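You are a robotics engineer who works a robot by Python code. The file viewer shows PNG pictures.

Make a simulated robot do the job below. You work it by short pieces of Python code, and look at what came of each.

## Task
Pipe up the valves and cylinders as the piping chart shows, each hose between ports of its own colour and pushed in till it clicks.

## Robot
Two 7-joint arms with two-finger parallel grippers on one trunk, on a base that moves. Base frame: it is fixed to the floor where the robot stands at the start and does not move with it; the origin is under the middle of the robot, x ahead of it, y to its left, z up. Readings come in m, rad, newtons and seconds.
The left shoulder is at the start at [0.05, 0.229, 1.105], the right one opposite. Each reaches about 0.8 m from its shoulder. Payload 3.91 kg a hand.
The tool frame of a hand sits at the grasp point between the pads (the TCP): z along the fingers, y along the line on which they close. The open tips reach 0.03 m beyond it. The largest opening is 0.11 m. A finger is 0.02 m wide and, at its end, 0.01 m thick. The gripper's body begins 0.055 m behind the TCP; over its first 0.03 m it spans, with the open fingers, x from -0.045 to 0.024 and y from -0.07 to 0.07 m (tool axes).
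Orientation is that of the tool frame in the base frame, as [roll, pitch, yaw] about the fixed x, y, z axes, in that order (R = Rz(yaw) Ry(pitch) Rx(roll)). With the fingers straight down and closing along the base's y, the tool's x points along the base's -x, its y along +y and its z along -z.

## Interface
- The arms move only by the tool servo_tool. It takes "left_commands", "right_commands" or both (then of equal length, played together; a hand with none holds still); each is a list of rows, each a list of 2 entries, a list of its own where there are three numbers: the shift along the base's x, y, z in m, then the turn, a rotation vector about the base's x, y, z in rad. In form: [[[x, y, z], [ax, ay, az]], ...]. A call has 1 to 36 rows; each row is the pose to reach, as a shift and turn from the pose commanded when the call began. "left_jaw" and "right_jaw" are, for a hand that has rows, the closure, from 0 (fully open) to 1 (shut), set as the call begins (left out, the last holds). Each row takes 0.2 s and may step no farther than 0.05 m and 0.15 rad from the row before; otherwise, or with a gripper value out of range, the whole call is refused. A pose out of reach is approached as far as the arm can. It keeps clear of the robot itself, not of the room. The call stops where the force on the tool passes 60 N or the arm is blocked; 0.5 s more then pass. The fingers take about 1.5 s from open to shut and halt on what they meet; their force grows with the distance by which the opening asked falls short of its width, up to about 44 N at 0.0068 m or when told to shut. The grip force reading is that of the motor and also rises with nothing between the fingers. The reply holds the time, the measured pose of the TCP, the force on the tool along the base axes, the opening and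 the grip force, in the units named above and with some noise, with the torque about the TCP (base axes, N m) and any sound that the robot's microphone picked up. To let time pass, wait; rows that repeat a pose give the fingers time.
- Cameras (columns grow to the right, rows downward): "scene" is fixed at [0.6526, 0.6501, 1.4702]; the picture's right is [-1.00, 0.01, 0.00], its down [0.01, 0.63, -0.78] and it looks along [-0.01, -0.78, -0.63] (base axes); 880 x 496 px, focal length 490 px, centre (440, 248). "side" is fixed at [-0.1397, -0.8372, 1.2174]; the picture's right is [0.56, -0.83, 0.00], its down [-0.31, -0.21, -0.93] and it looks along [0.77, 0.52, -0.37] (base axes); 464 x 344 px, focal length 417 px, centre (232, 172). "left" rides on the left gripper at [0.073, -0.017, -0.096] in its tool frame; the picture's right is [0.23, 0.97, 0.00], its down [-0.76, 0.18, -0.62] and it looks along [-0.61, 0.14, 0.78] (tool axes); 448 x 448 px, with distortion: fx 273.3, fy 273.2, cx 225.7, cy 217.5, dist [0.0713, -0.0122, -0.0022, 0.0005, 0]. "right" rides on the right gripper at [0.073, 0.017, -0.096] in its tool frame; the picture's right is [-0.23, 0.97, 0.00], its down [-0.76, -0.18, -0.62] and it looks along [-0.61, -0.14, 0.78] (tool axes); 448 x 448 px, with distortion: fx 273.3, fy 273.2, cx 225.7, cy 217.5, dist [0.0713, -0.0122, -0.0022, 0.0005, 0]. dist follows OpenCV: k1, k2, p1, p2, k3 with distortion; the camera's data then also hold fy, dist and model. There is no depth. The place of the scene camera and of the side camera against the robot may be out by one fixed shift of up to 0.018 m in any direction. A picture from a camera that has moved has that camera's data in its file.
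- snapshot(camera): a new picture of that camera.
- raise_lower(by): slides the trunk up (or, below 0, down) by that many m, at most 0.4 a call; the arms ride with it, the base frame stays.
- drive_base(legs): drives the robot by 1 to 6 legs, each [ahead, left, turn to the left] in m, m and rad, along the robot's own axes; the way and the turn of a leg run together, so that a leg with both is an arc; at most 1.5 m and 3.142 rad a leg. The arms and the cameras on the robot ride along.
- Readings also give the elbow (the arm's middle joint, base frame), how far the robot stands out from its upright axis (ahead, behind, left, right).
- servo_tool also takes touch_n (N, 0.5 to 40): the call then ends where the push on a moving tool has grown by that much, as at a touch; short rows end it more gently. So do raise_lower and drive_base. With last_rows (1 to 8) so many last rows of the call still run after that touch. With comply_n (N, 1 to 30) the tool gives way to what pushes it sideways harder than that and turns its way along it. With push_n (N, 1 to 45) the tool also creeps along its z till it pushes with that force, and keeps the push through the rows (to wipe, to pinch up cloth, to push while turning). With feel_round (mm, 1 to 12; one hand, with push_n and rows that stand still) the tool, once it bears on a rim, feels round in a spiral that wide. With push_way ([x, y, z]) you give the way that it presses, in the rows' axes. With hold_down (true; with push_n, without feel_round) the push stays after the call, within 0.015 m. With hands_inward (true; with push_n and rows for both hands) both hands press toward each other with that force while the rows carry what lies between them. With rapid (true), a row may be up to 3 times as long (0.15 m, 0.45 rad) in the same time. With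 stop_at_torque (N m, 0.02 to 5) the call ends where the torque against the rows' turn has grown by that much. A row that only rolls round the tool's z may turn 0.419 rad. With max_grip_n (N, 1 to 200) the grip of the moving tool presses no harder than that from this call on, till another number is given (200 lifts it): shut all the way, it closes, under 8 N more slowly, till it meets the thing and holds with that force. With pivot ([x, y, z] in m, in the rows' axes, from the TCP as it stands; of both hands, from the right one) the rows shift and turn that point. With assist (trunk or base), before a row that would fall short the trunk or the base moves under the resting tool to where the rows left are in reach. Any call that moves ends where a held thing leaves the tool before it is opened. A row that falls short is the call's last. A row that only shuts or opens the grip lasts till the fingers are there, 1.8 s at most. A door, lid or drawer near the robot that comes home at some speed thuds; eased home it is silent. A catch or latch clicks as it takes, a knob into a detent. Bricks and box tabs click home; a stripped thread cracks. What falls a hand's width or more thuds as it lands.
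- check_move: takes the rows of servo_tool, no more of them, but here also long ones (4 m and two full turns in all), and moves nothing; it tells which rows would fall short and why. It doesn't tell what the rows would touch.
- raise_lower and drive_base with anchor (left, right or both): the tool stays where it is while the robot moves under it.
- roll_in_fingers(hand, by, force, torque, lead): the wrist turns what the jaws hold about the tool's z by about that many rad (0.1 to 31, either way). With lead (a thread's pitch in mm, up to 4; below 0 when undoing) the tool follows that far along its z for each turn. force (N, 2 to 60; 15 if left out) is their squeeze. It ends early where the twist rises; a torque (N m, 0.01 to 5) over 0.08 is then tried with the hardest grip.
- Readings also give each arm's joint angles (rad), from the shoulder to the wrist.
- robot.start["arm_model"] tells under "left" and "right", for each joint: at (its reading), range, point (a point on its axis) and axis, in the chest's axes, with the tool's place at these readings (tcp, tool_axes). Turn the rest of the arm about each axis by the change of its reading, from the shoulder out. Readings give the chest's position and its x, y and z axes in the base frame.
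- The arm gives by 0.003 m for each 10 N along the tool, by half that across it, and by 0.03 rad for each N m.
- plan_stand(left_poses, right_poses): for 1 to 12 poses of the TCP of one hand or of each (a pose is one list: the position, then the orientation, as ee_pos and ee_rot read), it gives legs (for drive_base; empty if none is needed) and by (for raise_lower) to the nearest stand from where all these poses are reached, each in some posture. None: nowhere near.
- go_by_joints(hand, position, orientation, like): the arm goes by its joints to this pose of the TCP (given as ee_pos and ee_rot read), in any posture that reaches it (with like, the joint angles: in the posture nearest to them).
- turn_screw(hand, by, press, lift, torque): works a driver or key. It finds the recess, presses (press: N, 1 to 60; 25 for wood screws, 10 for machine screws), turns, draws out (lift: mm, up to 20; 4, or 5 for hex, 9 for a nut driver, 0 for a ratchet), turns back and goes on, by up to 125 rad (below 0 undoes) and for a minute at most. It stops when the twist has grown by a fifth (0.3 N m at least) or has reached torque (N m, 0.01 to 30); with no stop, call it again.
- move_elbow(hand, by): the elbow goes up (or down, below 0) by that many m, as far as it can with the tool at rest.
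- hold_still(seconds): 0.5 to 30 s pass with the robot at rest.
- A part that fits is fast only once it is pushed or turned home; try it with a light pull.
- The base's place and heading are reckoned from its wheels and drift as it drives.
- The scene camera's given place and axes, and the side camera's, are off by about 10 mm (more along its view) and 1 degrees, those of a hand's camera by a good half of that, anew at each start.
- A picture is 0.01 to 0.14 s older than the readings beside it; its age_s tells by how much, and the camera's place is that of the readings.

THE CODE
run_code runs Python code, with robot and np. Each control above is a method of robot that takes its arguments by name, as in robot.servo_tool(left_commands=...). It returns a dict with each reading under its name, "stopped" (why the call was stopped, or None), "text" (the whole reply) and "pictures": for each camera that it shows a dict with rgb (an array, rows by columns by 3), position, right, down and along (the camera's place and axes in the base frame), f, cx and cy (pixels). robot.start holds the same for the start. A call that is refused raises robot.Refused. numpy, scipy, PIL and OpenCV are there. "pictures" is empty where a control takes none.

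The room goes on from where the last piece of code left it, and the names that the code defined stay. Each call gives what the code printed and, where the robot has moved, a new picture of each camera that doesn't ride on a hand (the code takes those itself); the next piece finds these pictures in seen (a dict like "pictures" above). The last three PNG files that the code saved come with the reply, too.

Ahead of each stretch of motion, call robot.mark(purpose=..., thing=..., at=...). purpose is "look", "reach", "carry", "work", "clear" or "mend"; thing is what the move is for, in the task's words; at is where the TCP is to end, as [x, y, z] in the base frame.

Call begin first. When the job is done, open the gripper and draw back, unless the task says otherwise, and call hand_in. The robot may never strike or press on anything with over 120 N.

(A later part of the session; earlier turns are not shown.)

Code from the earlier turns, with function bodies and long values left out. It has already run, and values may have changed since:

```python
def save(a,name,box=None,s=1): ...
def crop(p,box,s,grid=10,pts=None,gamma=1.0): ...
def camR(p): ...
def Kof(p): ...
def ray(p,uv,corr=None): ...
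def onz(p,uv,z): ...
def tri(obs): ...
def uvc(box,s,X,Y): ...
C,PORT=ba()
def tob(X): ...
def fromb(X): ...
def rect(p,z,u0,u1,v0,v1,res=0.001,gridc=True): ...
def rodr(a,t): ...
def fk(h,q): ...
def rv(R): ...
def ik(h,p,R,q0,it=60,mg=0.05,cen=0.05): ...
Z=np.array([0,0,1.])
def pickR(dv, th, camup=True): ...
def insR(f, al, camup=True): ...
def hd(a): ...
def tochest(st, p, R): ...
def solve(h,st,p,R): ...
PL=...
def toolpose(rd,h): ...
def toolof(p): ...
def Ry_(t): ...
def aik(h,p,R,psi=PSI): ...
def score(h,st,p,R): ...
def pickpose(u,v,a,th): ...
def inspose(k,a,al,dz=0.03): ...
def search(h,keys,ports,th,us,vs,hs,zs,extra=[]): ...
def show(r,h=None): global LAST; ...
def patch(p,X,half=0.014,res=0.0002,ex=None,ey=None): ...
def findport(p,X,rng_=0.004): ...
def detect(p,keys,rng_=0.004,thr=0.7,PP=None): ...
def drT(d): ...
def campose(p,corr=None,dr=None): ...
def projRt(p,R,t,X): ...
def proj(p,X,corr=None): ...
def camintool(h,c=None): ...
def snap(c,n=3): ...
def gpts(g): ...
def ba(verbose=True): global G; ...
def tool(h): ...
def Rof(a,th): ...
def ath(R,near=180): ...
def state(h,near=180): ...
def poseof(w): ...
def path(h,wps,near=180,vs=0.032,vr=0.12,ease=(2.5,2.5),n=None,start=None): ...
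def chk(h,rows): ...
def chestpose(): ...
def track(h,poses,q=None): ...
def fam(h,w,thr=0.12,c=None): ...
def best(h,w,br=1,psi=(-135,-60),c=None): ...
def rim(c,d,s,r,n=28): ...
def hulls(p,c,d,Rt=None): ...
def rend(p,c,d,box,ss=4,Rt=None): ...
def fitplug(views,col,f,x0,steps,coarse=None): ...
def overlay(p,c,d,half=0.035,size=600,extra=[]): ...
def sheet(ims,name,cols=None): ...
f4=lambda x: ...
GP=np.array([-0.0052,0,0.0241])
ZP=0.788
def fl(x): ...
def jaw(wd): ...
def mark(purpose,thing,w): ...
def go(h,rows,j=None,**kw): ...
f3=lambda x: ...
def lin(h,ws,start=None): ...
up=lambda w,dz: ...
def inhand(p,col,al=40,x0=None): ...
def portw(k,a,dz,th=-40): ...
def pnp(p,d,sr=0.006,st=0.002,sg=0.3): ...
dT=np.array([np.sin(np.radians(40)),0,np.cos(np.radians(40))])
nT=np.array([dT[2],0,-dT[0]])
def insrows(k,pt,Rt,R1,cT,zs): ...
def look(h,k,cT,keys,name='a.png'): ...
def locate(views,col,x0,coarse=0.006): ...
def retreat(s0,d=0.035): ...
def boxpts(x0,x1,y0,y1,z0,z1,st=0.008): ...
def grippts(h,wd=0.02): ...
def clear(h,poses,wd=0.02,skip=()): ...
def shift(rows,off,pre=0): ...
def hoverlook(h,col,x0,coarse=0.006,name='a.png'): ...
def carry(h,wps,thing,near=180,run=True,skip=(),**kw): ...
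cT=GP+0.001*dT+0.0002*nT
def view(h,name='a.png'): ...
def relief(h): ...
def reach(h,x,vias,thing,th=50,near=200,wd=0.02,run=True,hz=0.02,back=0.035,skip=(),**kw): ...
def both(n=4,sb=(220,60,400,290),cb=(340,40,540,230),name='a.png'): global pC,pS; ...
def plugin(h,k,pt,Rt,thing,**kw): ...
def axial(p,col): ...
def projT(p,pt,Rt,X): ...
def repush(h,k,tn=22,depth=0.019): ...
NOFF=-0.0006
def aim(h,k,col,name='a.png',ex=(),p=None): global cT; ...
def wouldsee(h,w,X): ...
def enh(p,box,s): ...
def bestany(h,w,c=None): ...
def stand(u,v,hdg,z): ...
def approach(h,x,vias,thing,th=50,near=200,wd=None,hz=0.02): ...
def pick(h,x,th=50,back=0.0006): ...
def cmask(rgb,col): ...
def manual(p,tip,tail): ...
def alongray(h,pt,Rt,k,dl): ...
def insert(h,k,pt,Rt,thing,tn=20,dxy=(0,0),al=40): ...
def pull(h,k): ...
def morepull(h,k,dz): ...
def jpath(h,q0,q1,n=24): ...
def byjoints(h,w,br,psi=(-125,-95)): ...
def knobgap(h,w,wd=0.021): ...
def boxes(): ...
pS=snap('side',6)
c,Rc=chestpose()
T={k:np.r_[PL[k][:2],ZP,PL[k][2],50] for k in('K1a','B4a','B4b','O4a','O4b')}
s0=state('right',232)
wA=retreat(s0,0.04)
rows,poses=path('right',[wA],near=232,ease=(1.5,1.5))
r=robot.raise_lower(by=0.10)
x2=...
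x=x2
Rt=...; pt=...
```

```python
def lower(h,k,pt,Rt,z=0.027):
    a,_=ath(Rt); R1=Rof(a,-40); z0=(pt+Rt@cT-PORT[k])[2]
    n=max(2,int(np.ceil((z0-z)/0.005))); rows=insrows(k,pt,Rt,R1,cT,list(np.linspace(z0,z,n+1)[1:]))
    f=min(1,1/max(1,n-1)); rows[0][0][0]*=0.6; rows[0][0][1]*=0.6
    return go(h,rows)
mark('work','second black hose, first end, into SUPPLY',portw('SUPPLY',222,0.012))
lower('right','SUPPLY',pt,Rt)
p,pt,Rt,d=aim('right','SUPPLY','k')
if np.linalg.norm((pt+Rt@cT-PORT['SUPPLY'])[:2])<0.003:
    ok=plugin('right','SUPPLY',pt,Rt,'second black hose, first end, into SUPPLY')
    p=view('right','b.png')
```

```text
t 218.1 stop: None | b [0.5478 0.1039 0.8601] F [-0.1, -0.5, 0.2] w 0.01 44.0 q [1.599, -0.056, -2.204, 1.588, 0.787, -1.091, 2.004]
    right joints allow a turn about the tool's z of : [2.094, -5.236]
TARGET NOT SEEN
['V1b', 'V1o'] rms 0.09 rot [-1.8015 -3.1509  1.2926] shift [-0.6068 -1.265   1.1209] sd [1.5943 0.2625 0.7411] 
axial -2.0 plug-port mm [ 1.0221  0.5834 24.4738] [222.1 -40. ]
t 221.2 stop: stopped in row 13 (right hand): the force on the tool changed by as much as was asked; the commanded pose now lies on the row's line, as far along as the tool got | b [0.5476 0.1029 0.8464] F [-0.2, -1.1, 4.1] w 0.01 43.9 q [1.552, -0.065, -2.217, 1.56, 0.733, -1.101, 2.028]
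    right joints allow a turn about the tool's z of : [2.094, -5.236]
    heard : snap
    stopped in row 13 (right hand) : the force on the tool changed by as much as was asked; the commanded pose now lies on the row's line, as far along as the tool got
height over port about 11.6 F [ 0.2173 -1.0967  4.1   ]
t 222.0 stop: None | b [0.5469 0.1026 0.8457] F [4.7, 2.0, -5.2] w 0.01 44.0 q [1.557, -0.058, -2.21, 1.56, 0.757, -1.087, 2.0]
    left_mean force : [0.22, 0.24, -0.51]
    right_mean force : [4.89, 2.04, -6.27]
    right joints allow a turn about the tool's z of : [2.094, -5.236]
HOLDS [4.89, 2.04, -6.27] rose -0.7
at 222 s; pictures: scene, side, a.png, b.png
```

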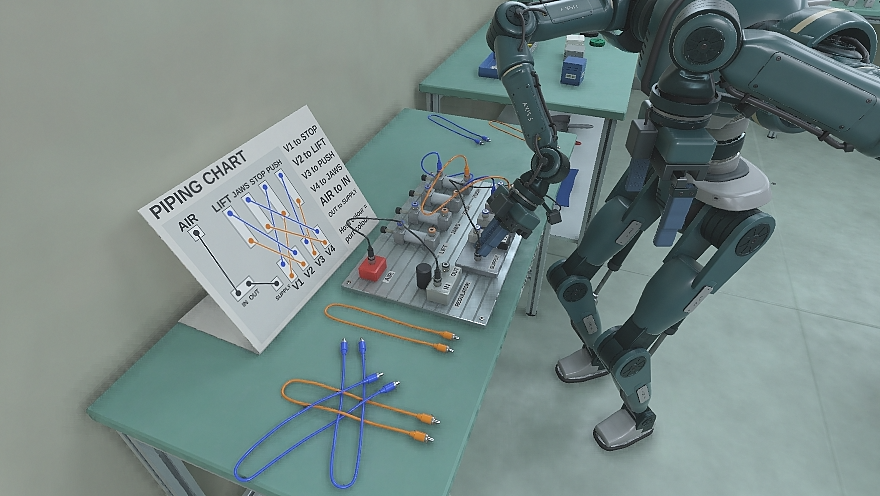

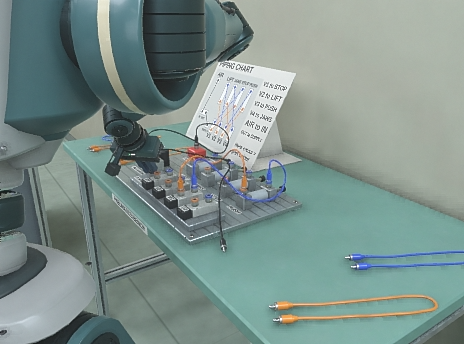

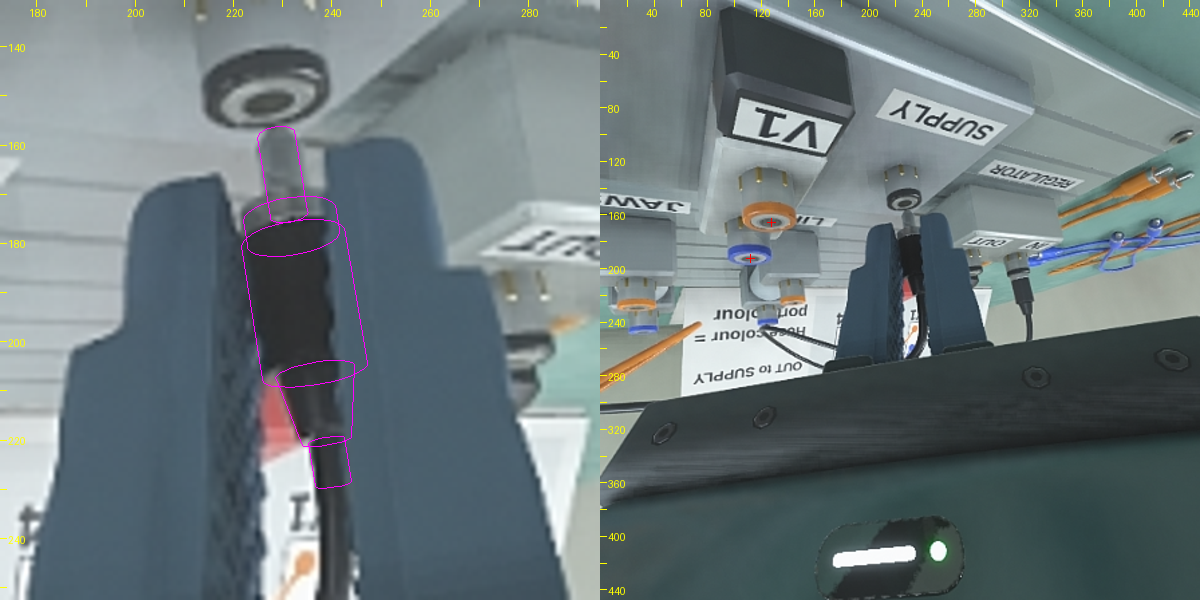

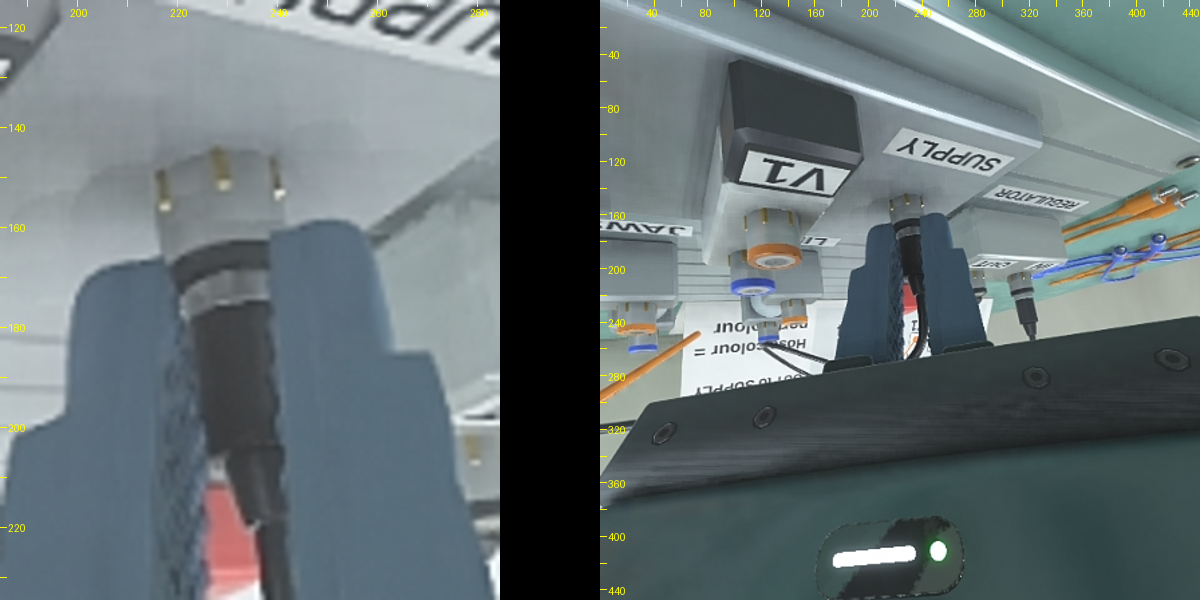

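```python
pS=snap('side',10); pC=snap('scene',6)
sheet([crop(pS,(170,140,290,265),7,gamma=.8),crop(pC,(400,140,550,265),7)],'a.png')
g=tob(onz(pS,(223.3,244.5),ZP)); print(g)
for a in (230,240,250):
    print(a,[(th,min(clear('right',[poseof([g[0],g[1],ZP,a,th])]).values())) for th in (50,40,30,25)])
```

```text
[ 0.5519 -0.2413  0.788 ]
230 [(50, (-11.1, 'V4', 0)), (40, (-2.9, 'V4', 0)), (30, (5.9, 'V4o', 0)), (25, (12.2, 'V4o', 0))]
240 [(50, (-12.7, 'V4', 0)), (40, (-2.5, 'V4', 0)), (30, (6.8, 'V4', 0)), (25, (14.2, 'V4', 0))]
250 [(50, (-11.7, 'V4', 0)), (40, (-2.2, 'V4', 0)), (30, (9.7, 'V4', 0)), (25, (17.0, 'V4', 0))]
at 222 s; pictures: none, as the robot has not moved
```

View /workdir/runs/start0/a.png

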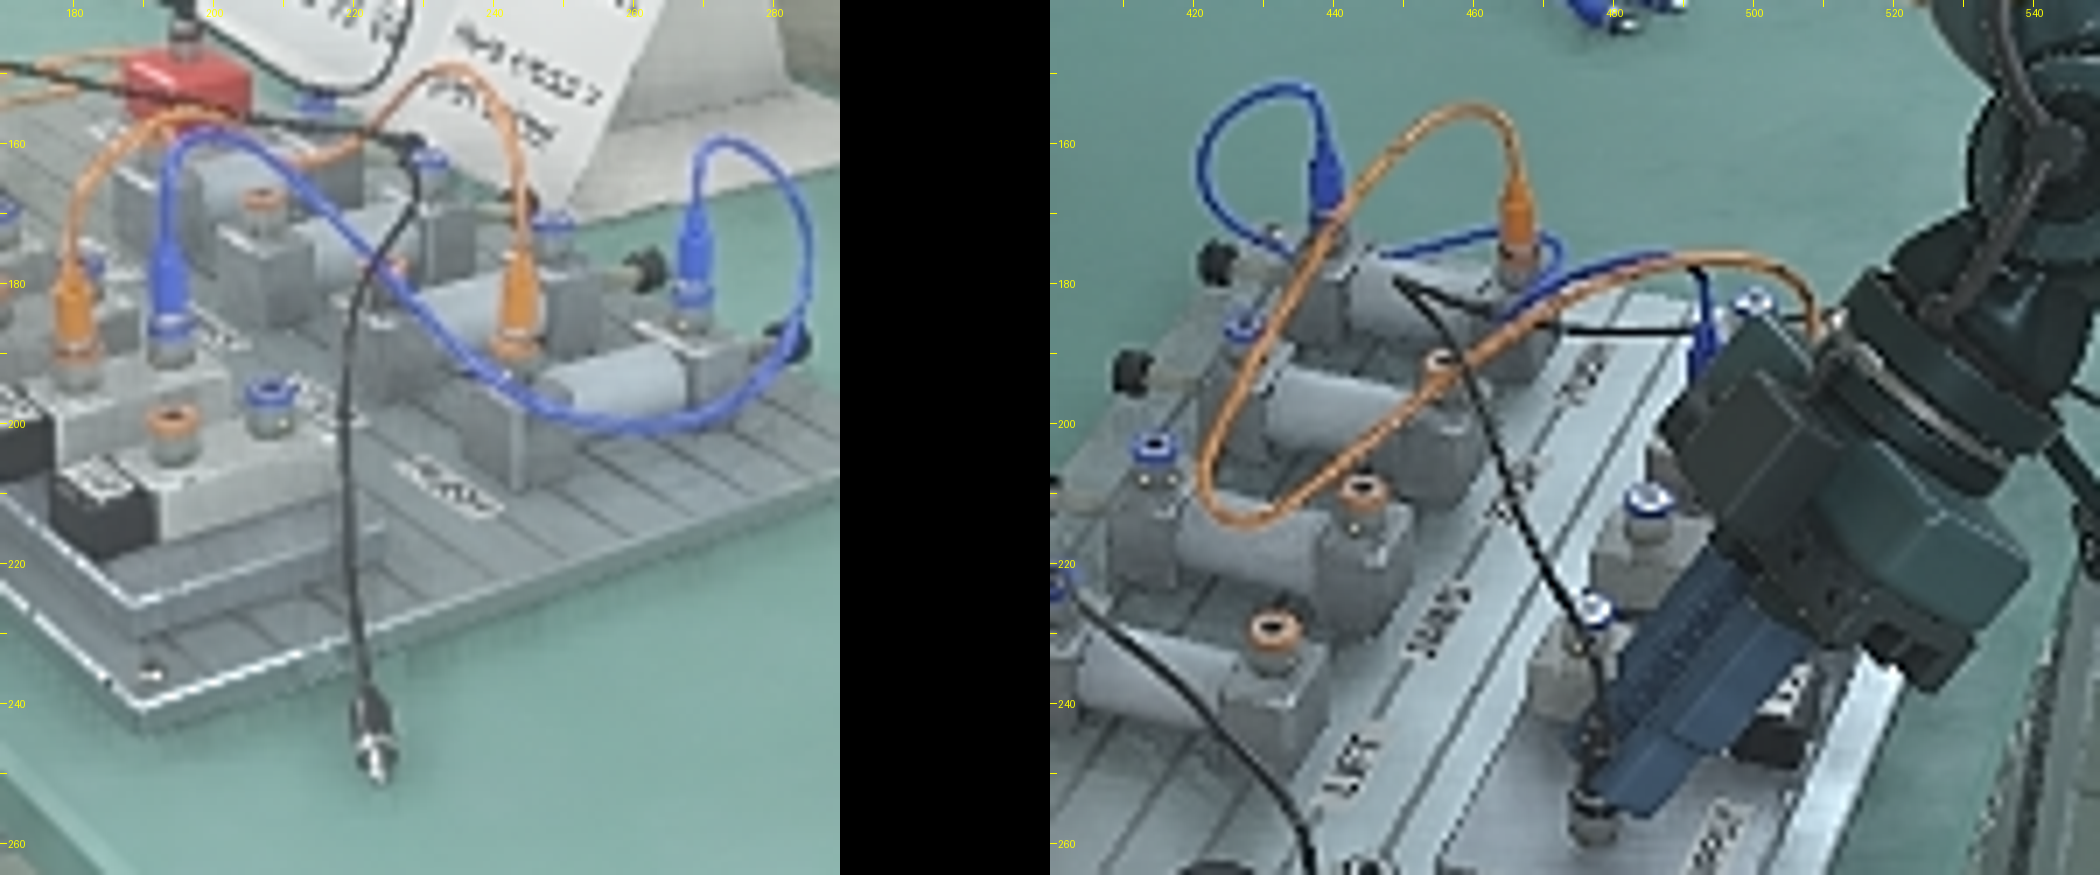

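```python
import inspect
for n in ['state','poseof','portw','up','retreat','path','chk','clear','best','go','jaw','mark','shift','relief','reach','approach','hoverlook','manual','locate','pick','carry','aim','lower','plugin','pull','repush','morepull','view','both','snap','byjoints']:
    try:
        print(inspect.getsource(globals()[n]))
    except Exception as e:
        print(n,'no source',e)
```

```text
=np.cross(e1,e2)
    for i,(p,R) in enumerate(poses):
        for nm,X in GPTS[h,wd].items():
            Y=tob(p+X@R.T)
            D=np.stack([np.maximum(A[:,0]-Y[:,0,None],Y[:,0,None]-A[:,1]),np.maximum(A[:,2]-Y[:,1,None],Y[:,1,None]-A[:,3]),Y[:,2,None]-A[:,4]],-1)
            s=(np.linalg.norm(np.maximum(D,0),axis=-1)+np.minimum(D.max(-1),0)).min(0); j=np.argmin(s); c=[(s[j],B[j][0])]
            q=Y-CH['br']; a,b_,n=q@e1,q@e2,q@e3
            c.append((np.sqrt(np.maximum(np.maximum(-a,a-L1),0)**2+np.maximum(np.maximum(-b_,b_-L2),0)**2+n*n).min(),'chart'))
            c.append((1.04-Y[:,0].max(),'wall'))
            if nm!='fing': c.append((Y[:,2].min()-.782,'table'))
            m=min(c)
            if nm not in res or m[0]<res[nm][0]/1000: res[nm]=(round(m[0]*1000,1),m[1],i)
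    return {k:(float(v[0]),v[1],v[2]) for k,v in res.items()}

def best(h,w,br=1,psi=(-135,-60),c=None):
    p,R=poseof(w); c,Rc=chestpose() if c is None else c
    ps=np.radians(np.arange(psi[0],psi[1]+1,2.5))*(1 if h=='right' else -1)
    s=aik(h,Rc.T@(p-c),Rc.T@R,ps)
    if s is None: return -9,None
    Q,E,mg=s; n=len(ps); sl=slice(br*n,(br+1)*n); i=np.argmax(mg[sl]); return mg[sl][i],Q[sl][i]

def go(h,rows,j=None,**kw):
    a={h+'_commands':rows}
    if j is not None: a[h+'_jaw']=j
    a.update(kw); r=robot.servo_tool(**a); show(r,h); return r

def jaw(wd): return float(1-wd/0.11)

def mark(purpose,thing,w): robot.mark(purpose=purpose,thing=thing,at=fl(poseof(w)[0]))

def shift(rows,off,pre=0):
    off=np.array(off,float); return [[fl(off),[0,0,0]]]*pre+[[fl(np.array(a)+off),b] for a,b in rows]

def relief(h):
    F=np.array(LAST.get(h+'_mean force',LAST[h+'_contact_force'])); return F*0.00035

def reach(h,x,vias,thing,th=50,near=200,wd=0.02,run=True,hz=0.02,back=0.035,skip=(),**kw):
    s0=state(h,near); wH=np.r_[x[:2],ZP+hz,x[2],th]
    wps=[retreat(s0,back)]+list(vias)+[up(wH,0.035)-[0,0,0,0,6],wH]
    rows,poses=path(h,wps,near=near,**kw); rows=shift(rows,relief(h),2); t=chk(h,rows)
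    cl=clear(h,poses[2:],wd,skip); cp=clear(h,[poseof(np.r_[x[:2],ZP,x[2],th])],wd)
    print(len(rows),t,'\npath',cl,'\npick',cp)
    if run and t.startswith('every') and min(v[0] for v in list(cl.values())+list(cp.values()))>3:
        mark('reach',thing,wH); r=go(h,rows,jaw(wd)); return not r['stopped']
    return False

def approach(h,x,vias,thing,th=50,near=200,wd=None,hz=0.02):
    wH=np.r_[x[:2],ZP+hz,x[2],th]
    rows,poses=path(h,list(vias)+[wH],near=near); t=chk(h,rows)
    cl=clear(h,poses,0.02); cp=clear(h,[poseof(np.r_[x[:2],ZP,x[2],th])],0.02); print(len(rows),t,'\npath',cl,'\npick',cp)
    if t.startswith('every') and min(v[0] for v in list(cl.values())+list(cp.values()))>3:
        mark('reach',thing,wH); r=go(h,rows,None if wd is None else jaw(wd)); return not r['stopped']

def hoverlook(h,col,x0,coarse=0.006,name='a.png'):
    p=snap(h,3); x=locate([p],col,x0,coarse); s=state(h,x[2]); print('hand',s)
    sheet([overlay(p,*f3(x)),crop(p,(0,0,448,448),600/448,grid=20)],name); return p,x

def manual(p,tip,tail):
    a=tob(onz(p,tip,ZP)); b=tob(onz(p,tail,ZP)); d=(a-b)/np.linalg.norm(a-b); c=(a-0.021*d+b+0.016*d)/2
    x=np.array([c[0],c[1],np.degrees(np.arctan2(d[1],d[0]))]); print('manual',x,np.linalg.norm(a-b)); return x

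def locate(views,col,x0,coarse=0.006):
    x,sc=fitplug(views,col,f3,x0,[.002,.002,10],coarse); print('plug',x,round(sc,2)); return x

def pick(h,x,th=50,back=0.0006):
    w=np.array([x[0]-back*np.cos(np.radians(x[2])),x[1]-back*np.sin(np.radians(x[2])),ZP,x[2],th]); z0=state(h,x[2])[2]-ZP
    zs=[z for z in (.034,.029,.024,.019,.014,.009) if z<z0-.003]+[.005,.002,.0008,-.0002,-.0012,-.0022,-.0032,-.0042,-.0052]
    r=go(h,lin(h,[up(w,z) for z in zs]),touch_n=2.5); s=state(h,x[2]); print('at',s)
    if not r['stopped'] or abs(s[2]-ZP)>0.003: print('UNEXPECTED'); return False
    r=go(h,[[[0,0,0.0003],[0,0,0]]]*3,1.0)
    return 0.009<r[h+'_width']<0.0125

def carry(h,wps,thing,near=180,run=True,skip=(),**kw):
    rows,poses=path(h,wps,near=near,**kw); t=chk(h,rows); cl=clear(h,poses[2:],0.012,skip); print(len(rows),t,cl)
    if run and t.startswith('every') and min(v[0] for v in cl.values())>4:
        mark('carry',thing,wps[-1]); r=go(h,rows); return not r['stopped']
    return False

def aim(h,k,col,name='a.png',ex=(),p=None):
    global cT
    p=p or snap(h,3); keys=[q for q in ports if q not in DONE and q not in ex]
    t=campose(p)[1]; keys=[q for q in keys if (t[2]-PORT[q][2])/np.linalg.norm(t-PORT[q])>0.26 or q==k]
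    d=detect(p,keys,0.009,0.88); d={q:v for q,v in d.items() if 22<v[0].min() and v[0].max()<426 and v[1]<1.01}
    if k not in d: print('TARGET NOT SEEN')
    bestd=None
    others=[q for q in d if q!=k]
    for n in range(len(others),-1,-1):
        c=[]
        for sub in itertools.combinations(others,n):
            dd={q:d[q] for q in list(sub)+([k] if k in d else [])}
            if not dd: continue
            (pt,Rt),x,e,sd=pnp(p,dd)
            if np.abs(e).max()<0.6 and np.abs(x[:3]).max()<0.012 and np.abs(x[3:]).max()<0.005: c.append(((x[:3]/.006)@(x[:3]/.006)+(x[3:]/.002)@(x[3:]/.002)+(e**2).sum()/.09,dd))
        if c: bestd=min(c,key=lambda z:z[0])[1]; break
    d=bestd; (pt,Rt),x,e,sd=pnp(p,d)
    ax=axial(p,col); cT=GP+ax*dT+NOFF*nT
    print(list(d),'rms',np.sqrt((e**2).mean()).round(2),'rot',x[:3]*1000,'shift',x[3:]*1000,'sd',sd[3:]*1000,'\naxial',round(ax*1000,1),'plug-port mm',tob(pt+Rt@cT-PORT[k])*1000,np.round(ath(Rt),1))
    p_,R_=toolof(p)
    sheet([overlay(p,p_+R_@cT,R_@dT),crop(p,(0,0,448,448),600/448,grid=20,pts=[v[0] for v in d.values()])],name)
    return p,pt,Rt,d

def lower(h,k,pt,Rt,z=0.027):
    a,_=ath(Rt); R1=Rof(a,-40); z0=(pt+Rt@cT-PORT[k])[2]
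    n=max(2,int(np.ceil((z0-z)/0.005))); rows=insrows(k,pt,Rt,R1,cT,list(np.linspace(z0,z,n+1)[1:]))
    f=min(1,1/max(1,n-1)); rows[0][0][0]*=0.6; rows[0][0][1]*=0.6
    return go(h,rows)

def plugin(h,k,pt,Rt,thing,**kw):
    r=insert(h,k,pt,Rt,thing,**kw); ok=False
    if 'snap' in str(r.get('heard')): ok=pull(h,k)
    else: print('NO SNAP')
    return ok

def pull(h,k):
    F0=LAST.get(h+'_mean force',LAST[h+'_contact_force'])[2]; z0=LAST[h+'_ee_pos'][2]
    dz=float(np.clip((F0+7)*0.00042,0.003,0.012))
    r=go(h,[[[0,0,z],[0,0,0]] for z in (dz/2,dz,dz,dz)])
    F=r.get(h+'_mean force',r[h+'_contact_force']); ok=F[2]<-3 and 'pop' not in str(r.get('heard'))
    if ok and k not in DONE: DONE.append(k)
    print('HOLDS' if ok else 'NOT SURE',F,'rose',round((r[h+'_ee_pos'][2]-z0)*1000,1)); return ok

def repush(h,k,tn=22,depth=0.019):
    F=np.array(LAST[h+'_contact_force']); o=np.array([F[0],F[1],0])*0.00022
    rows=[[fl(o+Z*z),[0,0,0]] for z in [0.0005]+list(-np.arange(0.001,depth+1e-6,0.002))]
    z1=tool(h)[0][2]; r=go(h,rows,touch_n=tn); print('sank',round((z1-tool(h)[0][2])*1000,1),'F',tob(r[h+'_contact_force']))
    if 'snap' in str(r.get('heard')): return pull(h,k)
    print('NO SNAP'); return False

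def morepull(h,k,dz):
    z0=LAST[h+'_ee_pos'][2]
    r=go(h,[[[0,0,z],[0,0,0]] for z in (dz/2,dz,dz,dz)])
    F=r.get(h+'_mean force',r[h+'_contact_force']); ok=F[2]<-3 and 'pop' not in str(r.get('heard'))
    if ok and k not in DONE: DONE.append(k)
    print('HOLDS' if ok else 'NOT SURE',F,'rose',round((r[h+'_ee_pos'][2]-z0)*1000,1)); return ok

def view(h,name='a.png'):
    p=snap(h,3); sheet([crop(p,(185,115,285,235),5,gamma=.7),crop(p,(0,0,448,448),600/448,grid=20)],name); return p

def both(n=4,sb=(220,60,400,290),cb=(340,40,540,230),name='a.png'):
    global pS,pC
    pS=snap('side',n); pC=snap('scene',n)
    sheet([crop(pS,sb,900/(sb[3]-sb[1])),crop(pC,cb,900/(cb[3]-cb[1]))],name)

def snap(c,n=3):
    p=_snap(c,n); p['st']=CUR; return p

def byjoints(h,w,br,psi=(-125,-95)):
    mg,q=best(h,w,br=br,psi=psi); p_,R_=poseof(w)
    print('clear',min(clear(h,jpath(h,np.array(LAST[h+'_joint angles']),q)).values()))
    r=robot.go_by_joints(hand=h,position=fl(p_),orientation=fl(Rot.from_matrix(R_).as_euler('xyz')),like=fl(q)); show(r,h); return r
at 222 s; pictures: none, as the robot has not moved
```

```python
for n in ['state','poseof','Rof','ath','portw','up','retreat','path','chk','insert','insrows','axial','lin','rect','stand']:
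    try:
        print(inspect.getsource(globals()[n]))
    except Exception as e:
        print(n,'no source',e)
print(GP,dT,nT,cT,NOFF,al)
both()
```

```text
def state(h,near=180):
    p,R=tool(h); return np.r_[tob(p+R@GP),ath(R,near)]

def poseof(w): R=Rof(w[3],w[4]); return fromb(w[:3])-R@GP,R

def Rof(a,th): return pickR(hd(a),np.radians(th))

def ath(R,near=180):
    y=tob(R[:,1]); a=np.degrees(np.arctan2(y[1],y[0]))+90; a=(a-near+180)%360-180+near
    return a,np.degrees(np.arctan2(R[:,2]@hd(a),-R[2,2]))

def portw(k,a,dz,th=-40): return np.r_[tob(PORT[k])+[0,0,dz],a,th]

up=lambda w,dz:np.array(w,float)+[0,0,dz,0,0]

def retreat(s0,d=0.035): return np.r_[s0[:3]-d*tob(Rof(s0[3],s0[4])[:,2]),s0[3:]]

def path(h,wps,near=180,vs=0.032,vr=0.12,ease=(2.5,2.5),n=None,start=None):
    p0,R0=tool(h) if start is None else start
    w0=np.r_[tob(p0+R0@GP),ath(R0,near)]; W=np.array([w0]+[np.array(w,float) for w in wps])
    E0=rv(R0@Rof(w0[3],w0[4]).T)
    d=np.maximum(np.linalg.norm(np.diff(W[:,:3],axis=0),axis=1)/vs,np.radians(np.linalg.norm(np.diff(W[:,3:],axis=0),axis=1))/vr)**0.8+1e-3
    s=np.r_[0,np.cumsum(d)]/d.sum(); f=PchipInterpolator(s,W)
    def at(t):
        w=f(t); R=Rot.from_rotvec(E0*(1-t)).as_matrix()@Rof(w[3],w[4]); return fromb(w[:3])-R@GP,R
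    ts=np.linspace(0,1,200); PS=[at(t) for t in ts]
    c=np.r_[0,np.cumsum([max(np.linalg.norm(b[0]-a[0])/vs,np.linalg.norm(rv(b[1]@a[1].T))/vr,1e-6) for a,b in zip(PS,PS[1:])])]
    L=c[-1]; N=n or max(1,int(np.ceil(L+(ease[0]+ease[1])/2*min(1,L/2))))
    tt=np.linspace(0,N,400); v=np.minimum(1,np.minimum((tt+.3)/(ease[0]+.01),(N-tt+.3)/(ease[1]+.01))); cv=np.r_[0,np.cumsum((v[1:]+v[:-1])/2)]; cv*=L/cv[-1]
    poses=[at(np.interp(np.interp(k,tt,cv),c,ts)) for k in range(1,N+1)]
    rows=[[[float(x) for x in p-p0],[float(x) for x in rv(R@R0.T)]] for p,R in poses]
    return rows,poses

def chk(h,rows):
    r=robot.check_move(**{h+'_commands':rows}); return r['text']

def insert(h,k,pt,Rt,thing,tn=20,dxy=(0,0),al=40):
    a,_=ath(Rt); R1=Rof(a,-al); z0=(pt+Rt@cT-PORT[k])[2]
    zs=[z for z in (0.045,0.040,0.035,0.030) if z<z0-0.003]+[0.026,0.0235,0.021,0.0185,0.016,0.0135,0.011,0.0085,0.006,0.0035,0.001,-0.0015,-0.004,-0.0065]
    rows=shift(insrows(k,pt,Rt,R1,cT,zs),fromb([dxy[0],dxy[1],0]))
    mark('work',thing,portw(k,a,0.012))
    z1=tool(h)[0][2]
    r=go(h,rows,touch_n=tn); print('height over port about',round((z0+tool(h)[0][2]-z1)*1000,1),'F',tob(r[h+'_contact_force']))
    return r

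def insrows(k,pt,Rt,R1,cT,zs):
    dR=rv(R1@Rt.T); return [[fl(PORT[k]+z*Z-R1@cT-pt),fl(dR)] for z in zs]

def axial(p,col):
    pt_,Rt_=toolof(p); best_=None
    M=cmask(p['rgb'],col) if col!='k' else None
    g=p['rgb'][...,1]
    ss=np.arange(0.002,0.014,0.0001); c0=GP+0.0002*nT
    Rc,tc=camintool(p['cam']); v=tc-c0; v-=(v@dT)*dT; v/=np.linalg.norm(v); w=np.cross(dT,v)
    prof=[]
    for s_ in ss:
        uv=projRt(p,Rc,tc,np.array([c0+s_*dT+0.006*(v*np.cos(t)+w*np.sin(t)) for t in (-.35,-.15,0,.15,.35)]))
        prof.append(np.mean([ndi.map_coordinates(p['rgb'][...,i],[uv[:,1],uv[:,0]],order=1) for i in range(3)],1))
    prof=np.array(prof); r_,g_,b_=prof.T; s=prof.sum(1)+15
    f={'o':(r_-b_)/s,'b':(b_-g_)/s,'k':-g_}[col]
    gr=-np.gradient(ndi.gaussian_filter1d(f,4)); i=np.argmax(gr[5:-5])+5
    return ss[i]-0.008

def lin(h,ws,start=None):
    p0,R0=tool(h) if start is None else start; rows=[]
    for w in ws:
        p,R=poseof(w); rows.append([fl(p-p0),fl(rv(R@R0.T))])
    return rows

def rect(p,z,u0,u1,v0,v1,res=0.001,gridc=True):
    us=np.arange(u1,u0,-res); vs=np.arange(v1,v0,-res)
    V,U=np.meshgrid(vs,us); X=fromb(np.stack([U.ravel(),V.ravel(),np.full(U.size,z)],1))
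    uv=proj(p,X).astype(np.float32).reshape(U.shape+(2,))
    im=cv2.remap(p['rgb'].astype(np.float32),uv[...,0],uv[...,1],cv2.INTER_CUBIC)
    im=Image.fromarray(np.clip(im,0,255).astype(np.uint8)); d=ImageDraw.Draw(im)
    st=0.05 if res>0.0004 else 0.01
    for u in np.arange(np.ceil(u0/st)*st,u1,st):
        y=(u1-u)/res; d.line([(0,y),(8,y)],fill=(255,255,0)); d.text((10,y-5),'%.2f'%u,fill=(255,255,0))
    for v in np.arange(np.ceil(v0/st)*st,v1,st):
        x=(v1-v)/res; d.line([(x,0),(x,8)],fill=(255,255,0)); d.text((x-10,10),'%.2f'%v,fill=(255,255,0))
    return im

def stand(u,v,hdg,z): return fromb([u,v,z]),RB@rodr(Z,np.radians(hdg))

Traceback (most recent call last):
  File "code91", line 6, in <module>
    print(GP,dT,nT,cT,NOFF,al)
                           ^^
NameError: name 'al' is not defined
at 222 s; pictures: none, as the robot has not moved
```

```python
print(GP,dT,nT,cT,NOFF)
both()
print(state('right',220))
```

```text
[-0.0052  0.      0.0241] [0.6428 0.     0.766 ] [ 0.766   0.     -0.6428] [-0.0069  0.      0.023 ] -0.0006
[  0.5632   0.1171   0.8306 222.1579 -39.5488]
at 222 s; pictures: a.png
```

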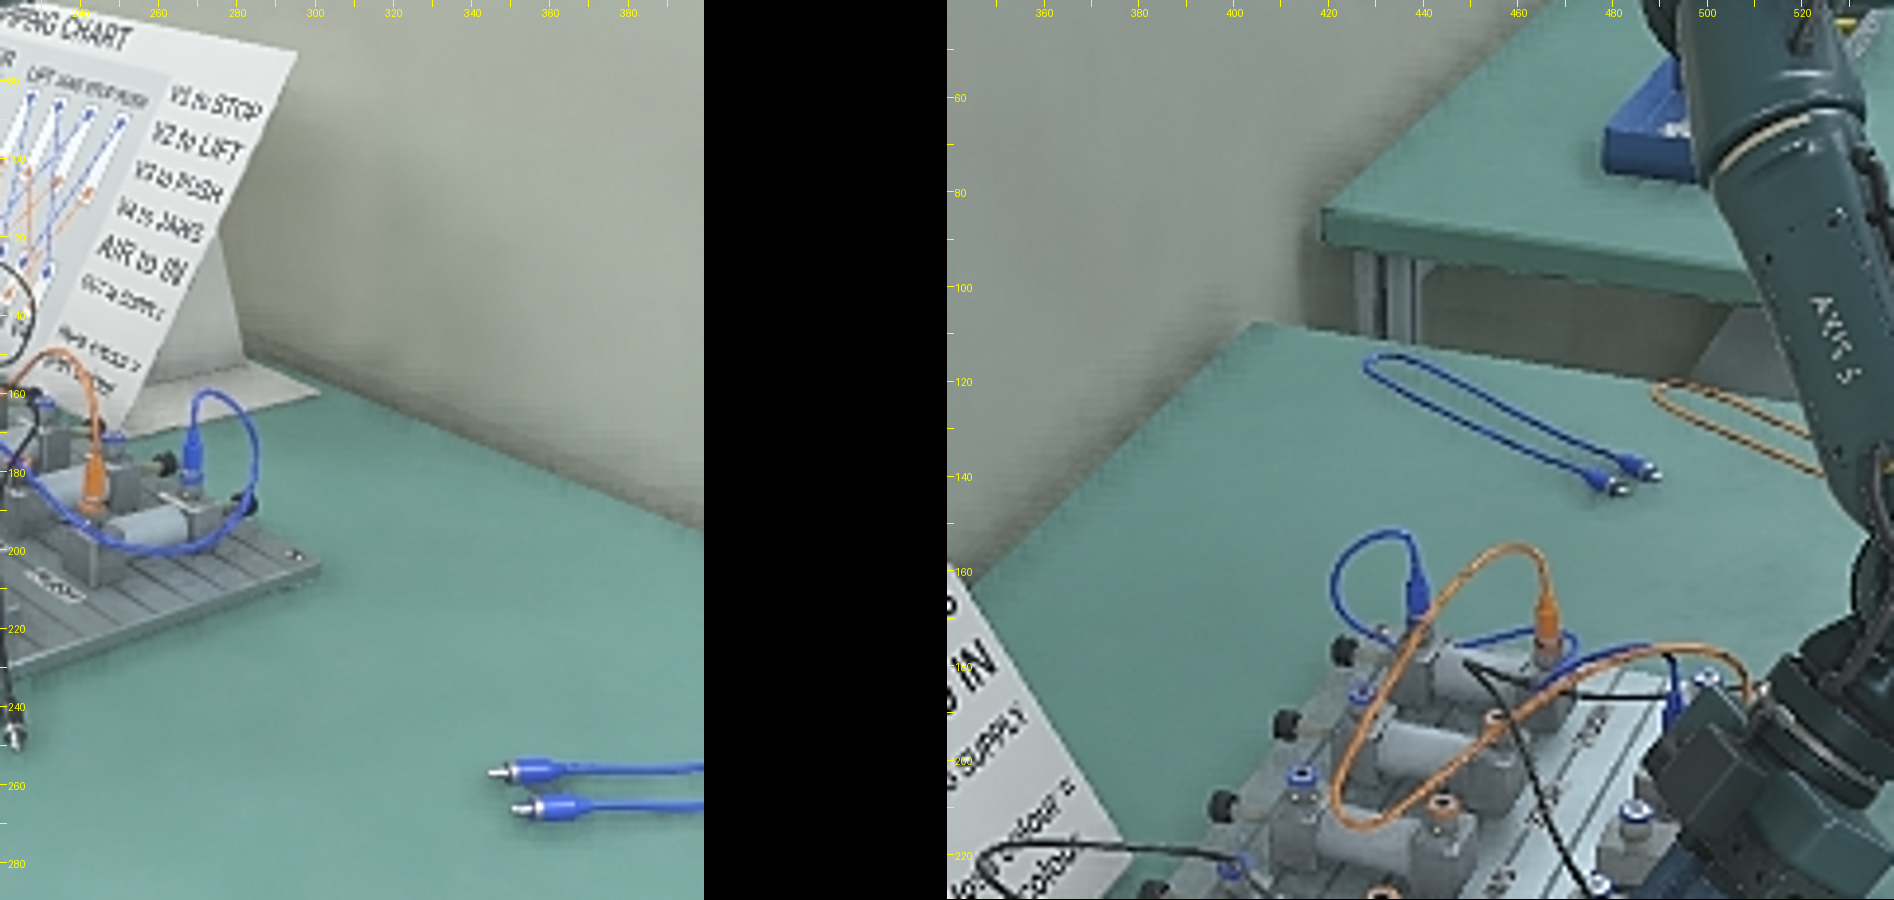

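View /workdir/runs/start0/a.png

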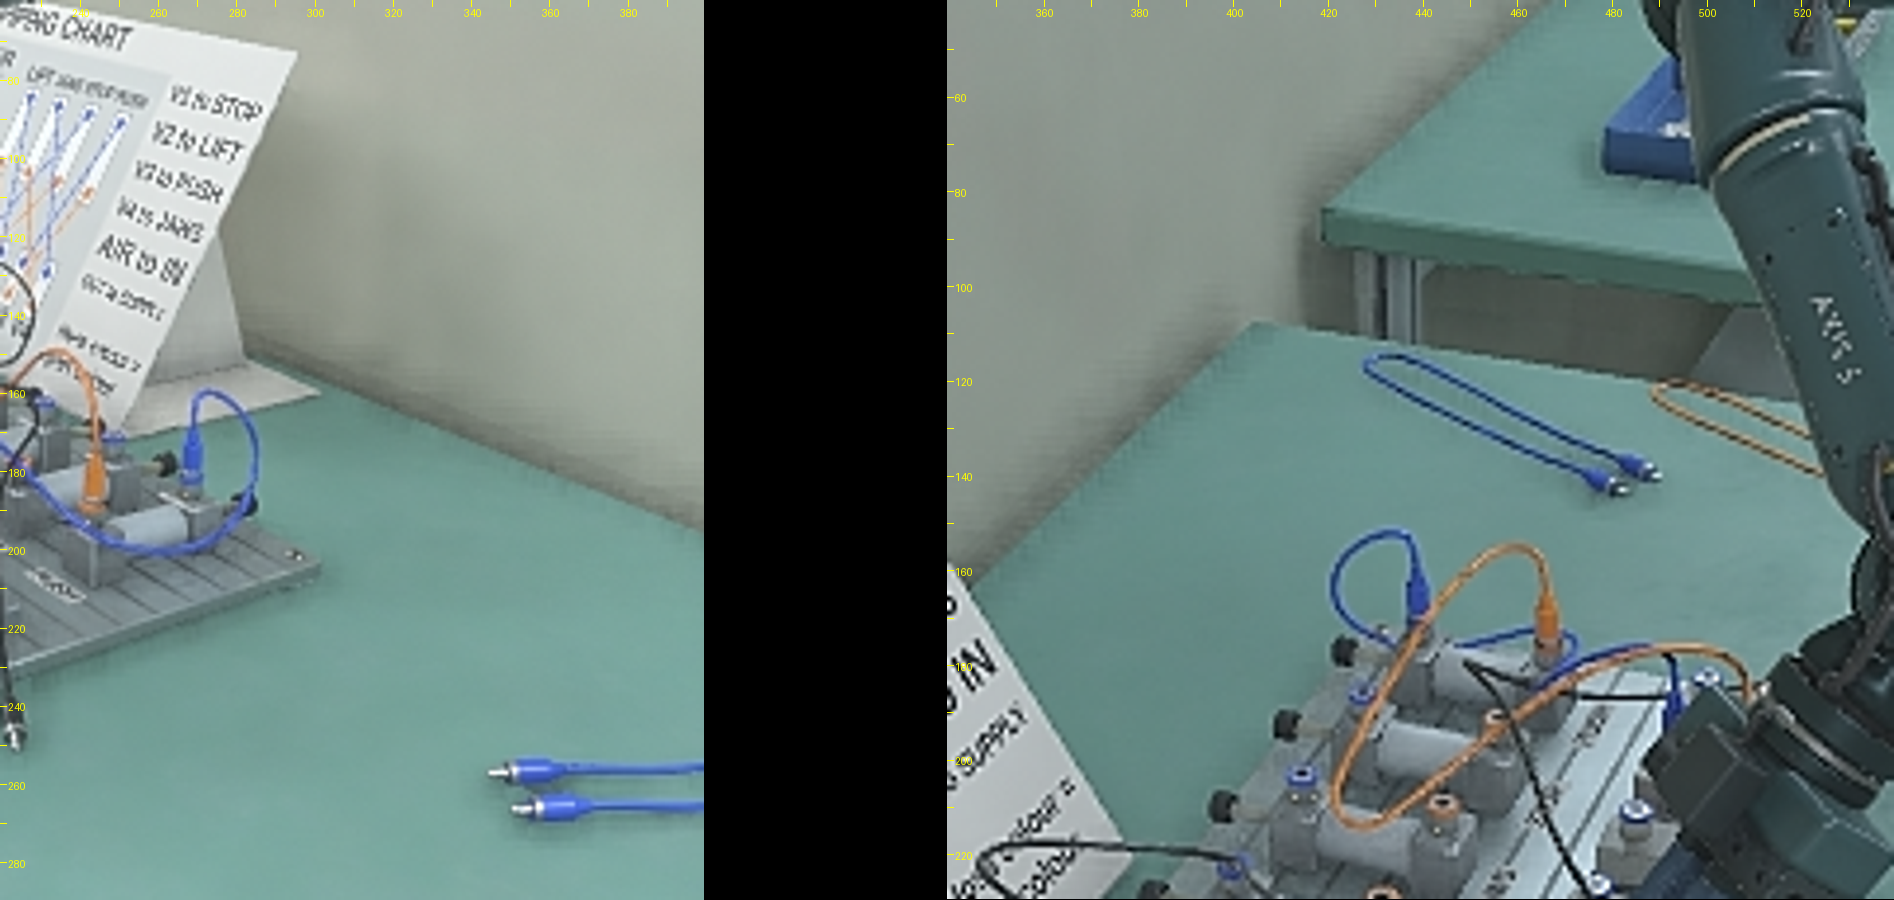

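```python
sheet([crop(pS,(100,90,300,270),5),crop(pS,(205,215,245,260),20,grid=5,gamma=.7)],'a.png')
for b in boxes(): print(b[0],np.round(b[1:],3))
```

```text
board [ 0.503  0.799 -0.198  0.268  0.795]
manifold [ 0.518  0.61  -0.162  0.145  0.807]
reg [0.575 0.627 0.168 0.253 0.828]
knob [0.628 0.655 0.195 0.222 0.84 ]
air [0.728 0.776 0.19  0.24  0.825]
V1 [0.515 0.603 0.042 0.068 0.831]
V2 [ 0.515  0.603 -0.02   0.006  0.831]
V3 [ 0.515  0.603 -0.081 -0.055  0.831]
V4 [ 0.515  0.603 -0.143 -0.117  0.831]
LIFT [0.659 0.759 0.081 0.109 0.829]
LIFTrod [0.759 0.802 0.088 0.102 0.82 ]
JAWS [0.659 0.759 0.004 0.032 0.829]
JAWSrod [0.759 0.802 0.011 0.025 0.82 ]
STOP [ 0.659  0.759 -0.074 -0.046  0.829]
STOProd [ 0.759  0.802 -0.067 -0.053  0.82 ]
PUSH [ 0.659  0.759 -0.152 -0.124  0.829]
PUSHrod [ 0.759  0.802 -0.145 -0.131  0.82 ]
PUSHb [ 0.738  0.752 -0.144 -0.13   0.84 ]
PUSHbplug [ 0.739  0.751 -0.143 -0.131  0.868]
PUSHo [ 0.666  0.68  -0.145 -0.131  0.84 ]
PUSHoplug [ 0.667  0.679 -0.144 -0.132  0.868]
STOPb [ 0.737  0.751 -0.067 -0.053  0.84 ]
STOPo [ 0.665  0.679 -0.067 -0.053  0.84 ]
JAWSb [0.737 0.751 0.011 0.025 0.84 ]
JAWSo [0.665 0.679 0.011 0.025 0.84 ]
LIFTb [0.736 0.75  0.089 0.103 0.84 ]
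LIFTo [0.665 0.679 0.088 0.102 0.84 ]
V4b [ 0.579  0.593 -0.137 -0.123  0.842]
V4o [ 0.545  0.559 -0.137 -0.123  0.842]
V3b [ 0.579  0.593 -0.075 -0.061  0.842]
V3bplug [ 0.58   0.592 -0.074 -0.062  0.87 ]
V3o [ 0.545  0.559 -0.075 -0.061  0.842]
V3oplug [ 0.546  0.558 -0.074 -0.062  0.87 ]
V2b [ 0.579  0.593 -0.014  0.     0.842]
V2o [ 0.545  0.559 -0.014  0.     0.842]
V1b [0.578 0.592 0.048 0.062 0.842]
V1o [0.544 0.558 0.048 0.062 0.842]
SUPPLY [0.556 0.57  0.108 0.122 0.822]
SUPPLYplug [0.557 0.569 0.109 0.121 0.85 ]
OUT [0.598 0.612 0.181 0.195 0.84 ]
IN [0.598 0.612 0.224 0.238 0.84 ]
INplug [0.599 0.611 0.225 0.237 0.868]
AIR [0.745 0.759 0.208 0.222 0.836]
AIRplug [0.746 0.758 0.209 0.221 0.864]
at 222 s; pictures: a.png
```

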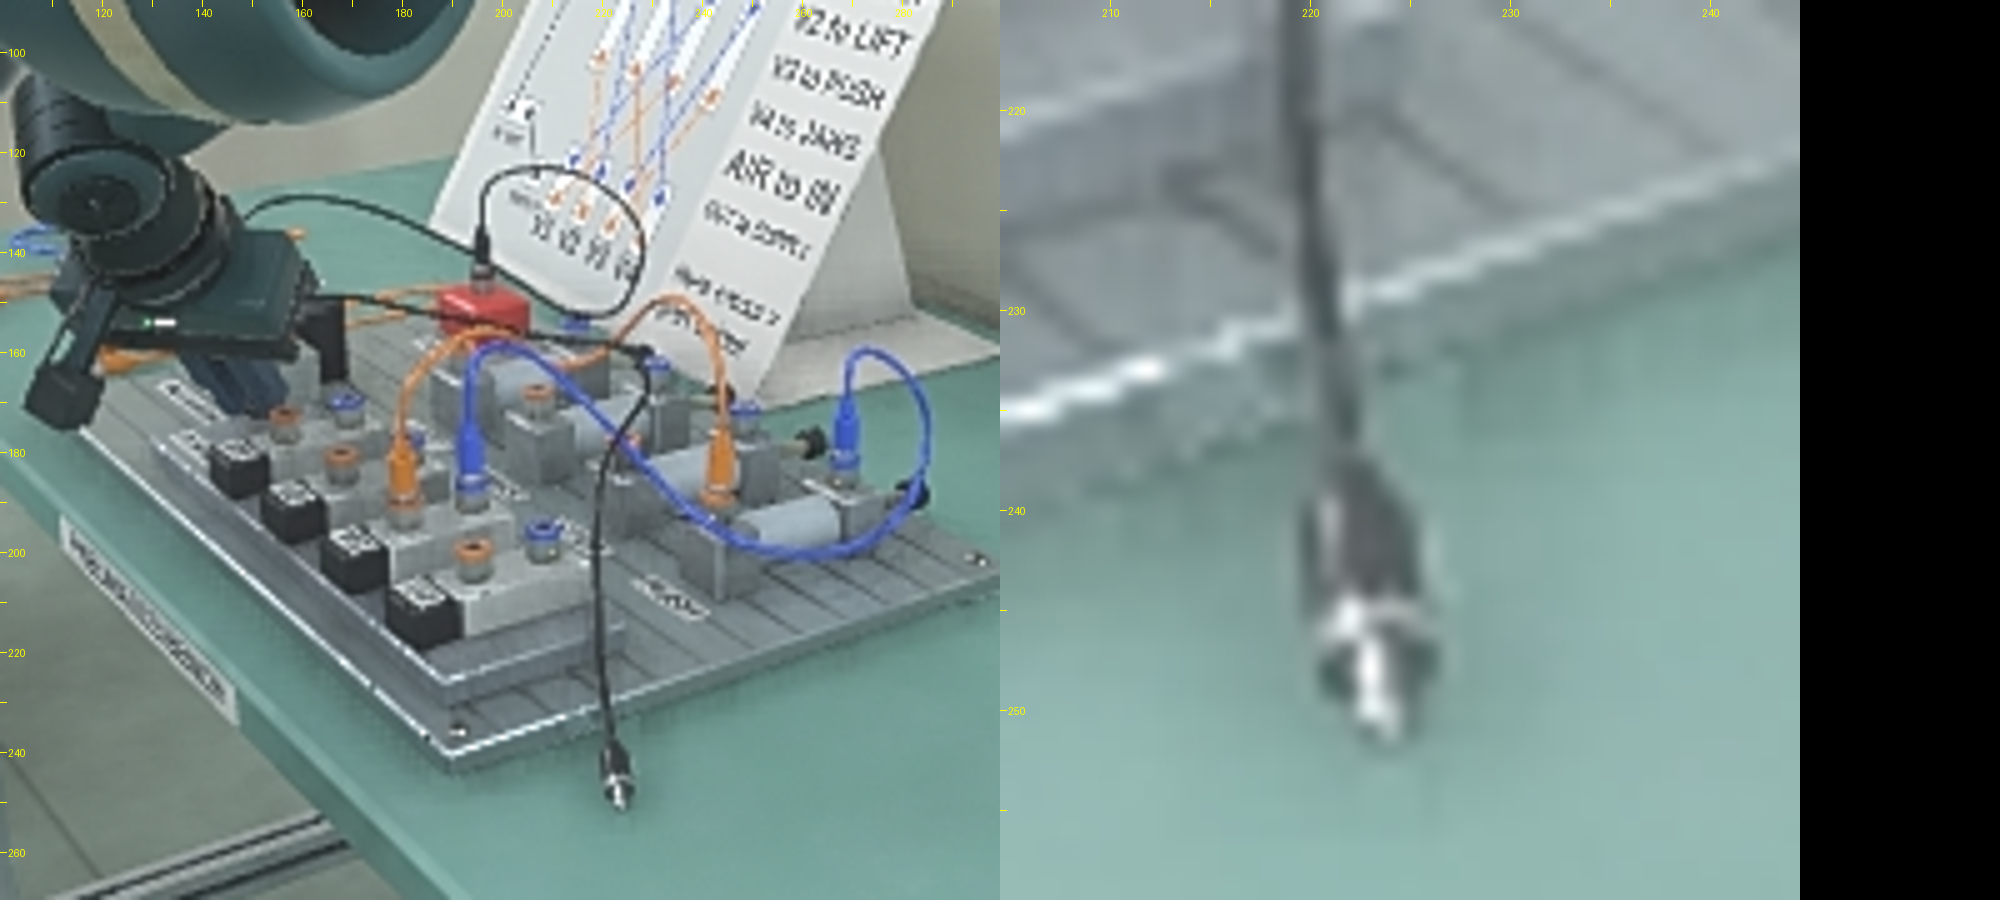

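```python
h='right'; s0=state(h,222)
wH=np.array([0.550,-0.245,0.825,243,30])
wps=[retreat(s0,0.035),[0.505,0.05,0.895,226,-24],[0.505,-0.15,0.895,236,10],[0.54,-0.25,0.86,242,27],wH]
rows,poses=path(h,wps,near=222); print(len(rows),chk(h,rows)); print(clear(h,poses[2:],0.02))
for w in wps:
    print(np.round(w,3),[ (round(best(h,w,br)[0],2),np.round(best(h,w,br)[1],2)) for br in (0,1)])
print(LAST['right_joint angles'])
```

```text
18 every row is in reach
{'body': (37.3, 'V4o', 15), 'cam': (110.9, 'table', 0), 'wrist': (74.0, 'PUSHoplug', 15), 'fing': (20.6, 'V1o', 0)}
[  0.547   0.102   0.858 222.158 -39.549] [(np.float64(0.54), array([ 1.14,  0.14, -1.67,  1.68,  0.43, -1.46,  1.59])), (np.float64(0.43), array([ 1.51,  0.03, -2.06,  1.68, -2.44,  1.24, -1.21]))]
[  0.505   0.05    0.895 226.    -24.   ] [(np.float64(0.59), array([ 1.45,  0.19, -1.78,  1.88,  0.95, -1.41,  1.66])), (np.float64(0.59), array([ 1.45,  0.19, -1.78,  1.88, -2.19,  1.41, -1.48]))]
[  0.505  -0.15    0.895 236.     10.   ] [(np.float64(0.32), array([ 1.91,  0.49, -2.24,  2.2 ,  1.73, -1.04,  1.21])), (np.float64(0.32), array([ 1.91,  0.49, -2.24,  2.2 , -1.41,  1.04, -1.94]))]
[  0.54  -0.25   0.86 242.    27.  ] [(np.float64(0.38), array([ 1.66,  0.79, -2.17,  2.13,  1.71, -1.38,  0.84])), (np.float64(0.38), array([ 1.66,  0.79, -2.17,  2.13, -1.43,  1.38, -2.3 ]))]
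[  0.55   -0.245   0.825 243.     30.   ] [(np.float64(0.52), array([ 1.45,  0.77, -2.05,  1.99,  1.64, -1.47,  0.78])), (np.float64(0.52), array([ 1.45,  0.77, -2.05,  1.99, -1.5 ,  1.47, -2.37]))]
[1.557, -0.058, -2.21, 1.56, 0.757, -1.087, 2.0]
at 222 s; pictures: scene, side
```

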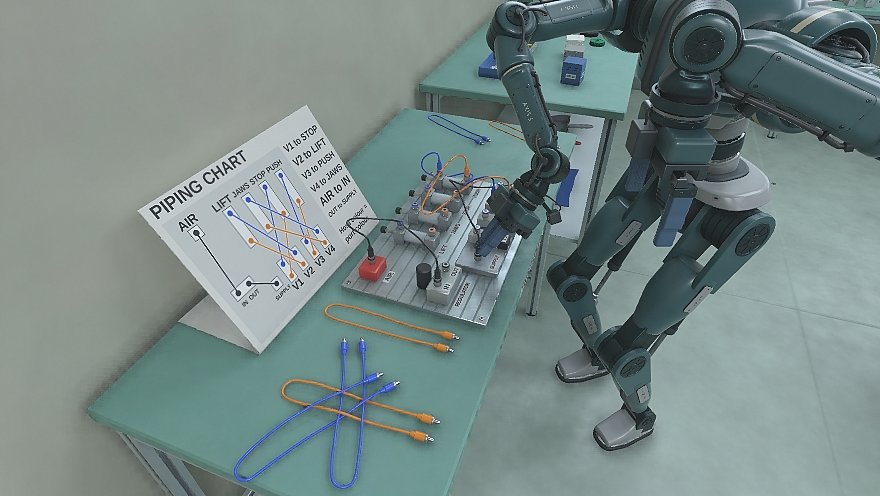

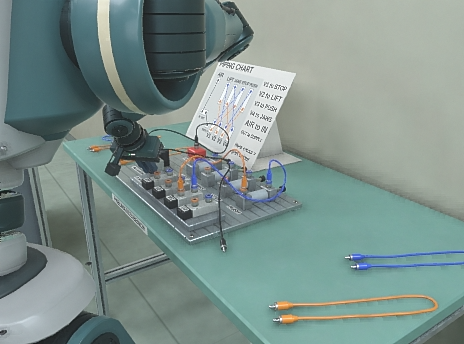

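```python
rows=shift(rows,relief(h),2)
mark('reach','free end of the black hose for OUT',wH); r=go(h,rows,jaw(0.022))
p=snap(h,4); pS=snap('side',6); pC=snap('scene',4)
sheet([crop(p,(0,0,448,448),2,grid=20),crop(pS,(180,170,270,270),9,gamma=.8)],'a.png'); print(state(h,243))
```

```text
t 226.5 stop: None | b [ 0.5488 -0.2394  0.8499] F [1.2, 0.0, 0.1] w 0.022 0.1 q [1.585, 0.702, -2.213, 2.002, 1.712, -1.344, 0.777]
    right joints allow a turn about the tool's z of : [2.269, -3.665]
[  0.5471  -0.2456   0.8257 242.9785  29.7947]
at 226 s; pictures: scene, side, a.png
```

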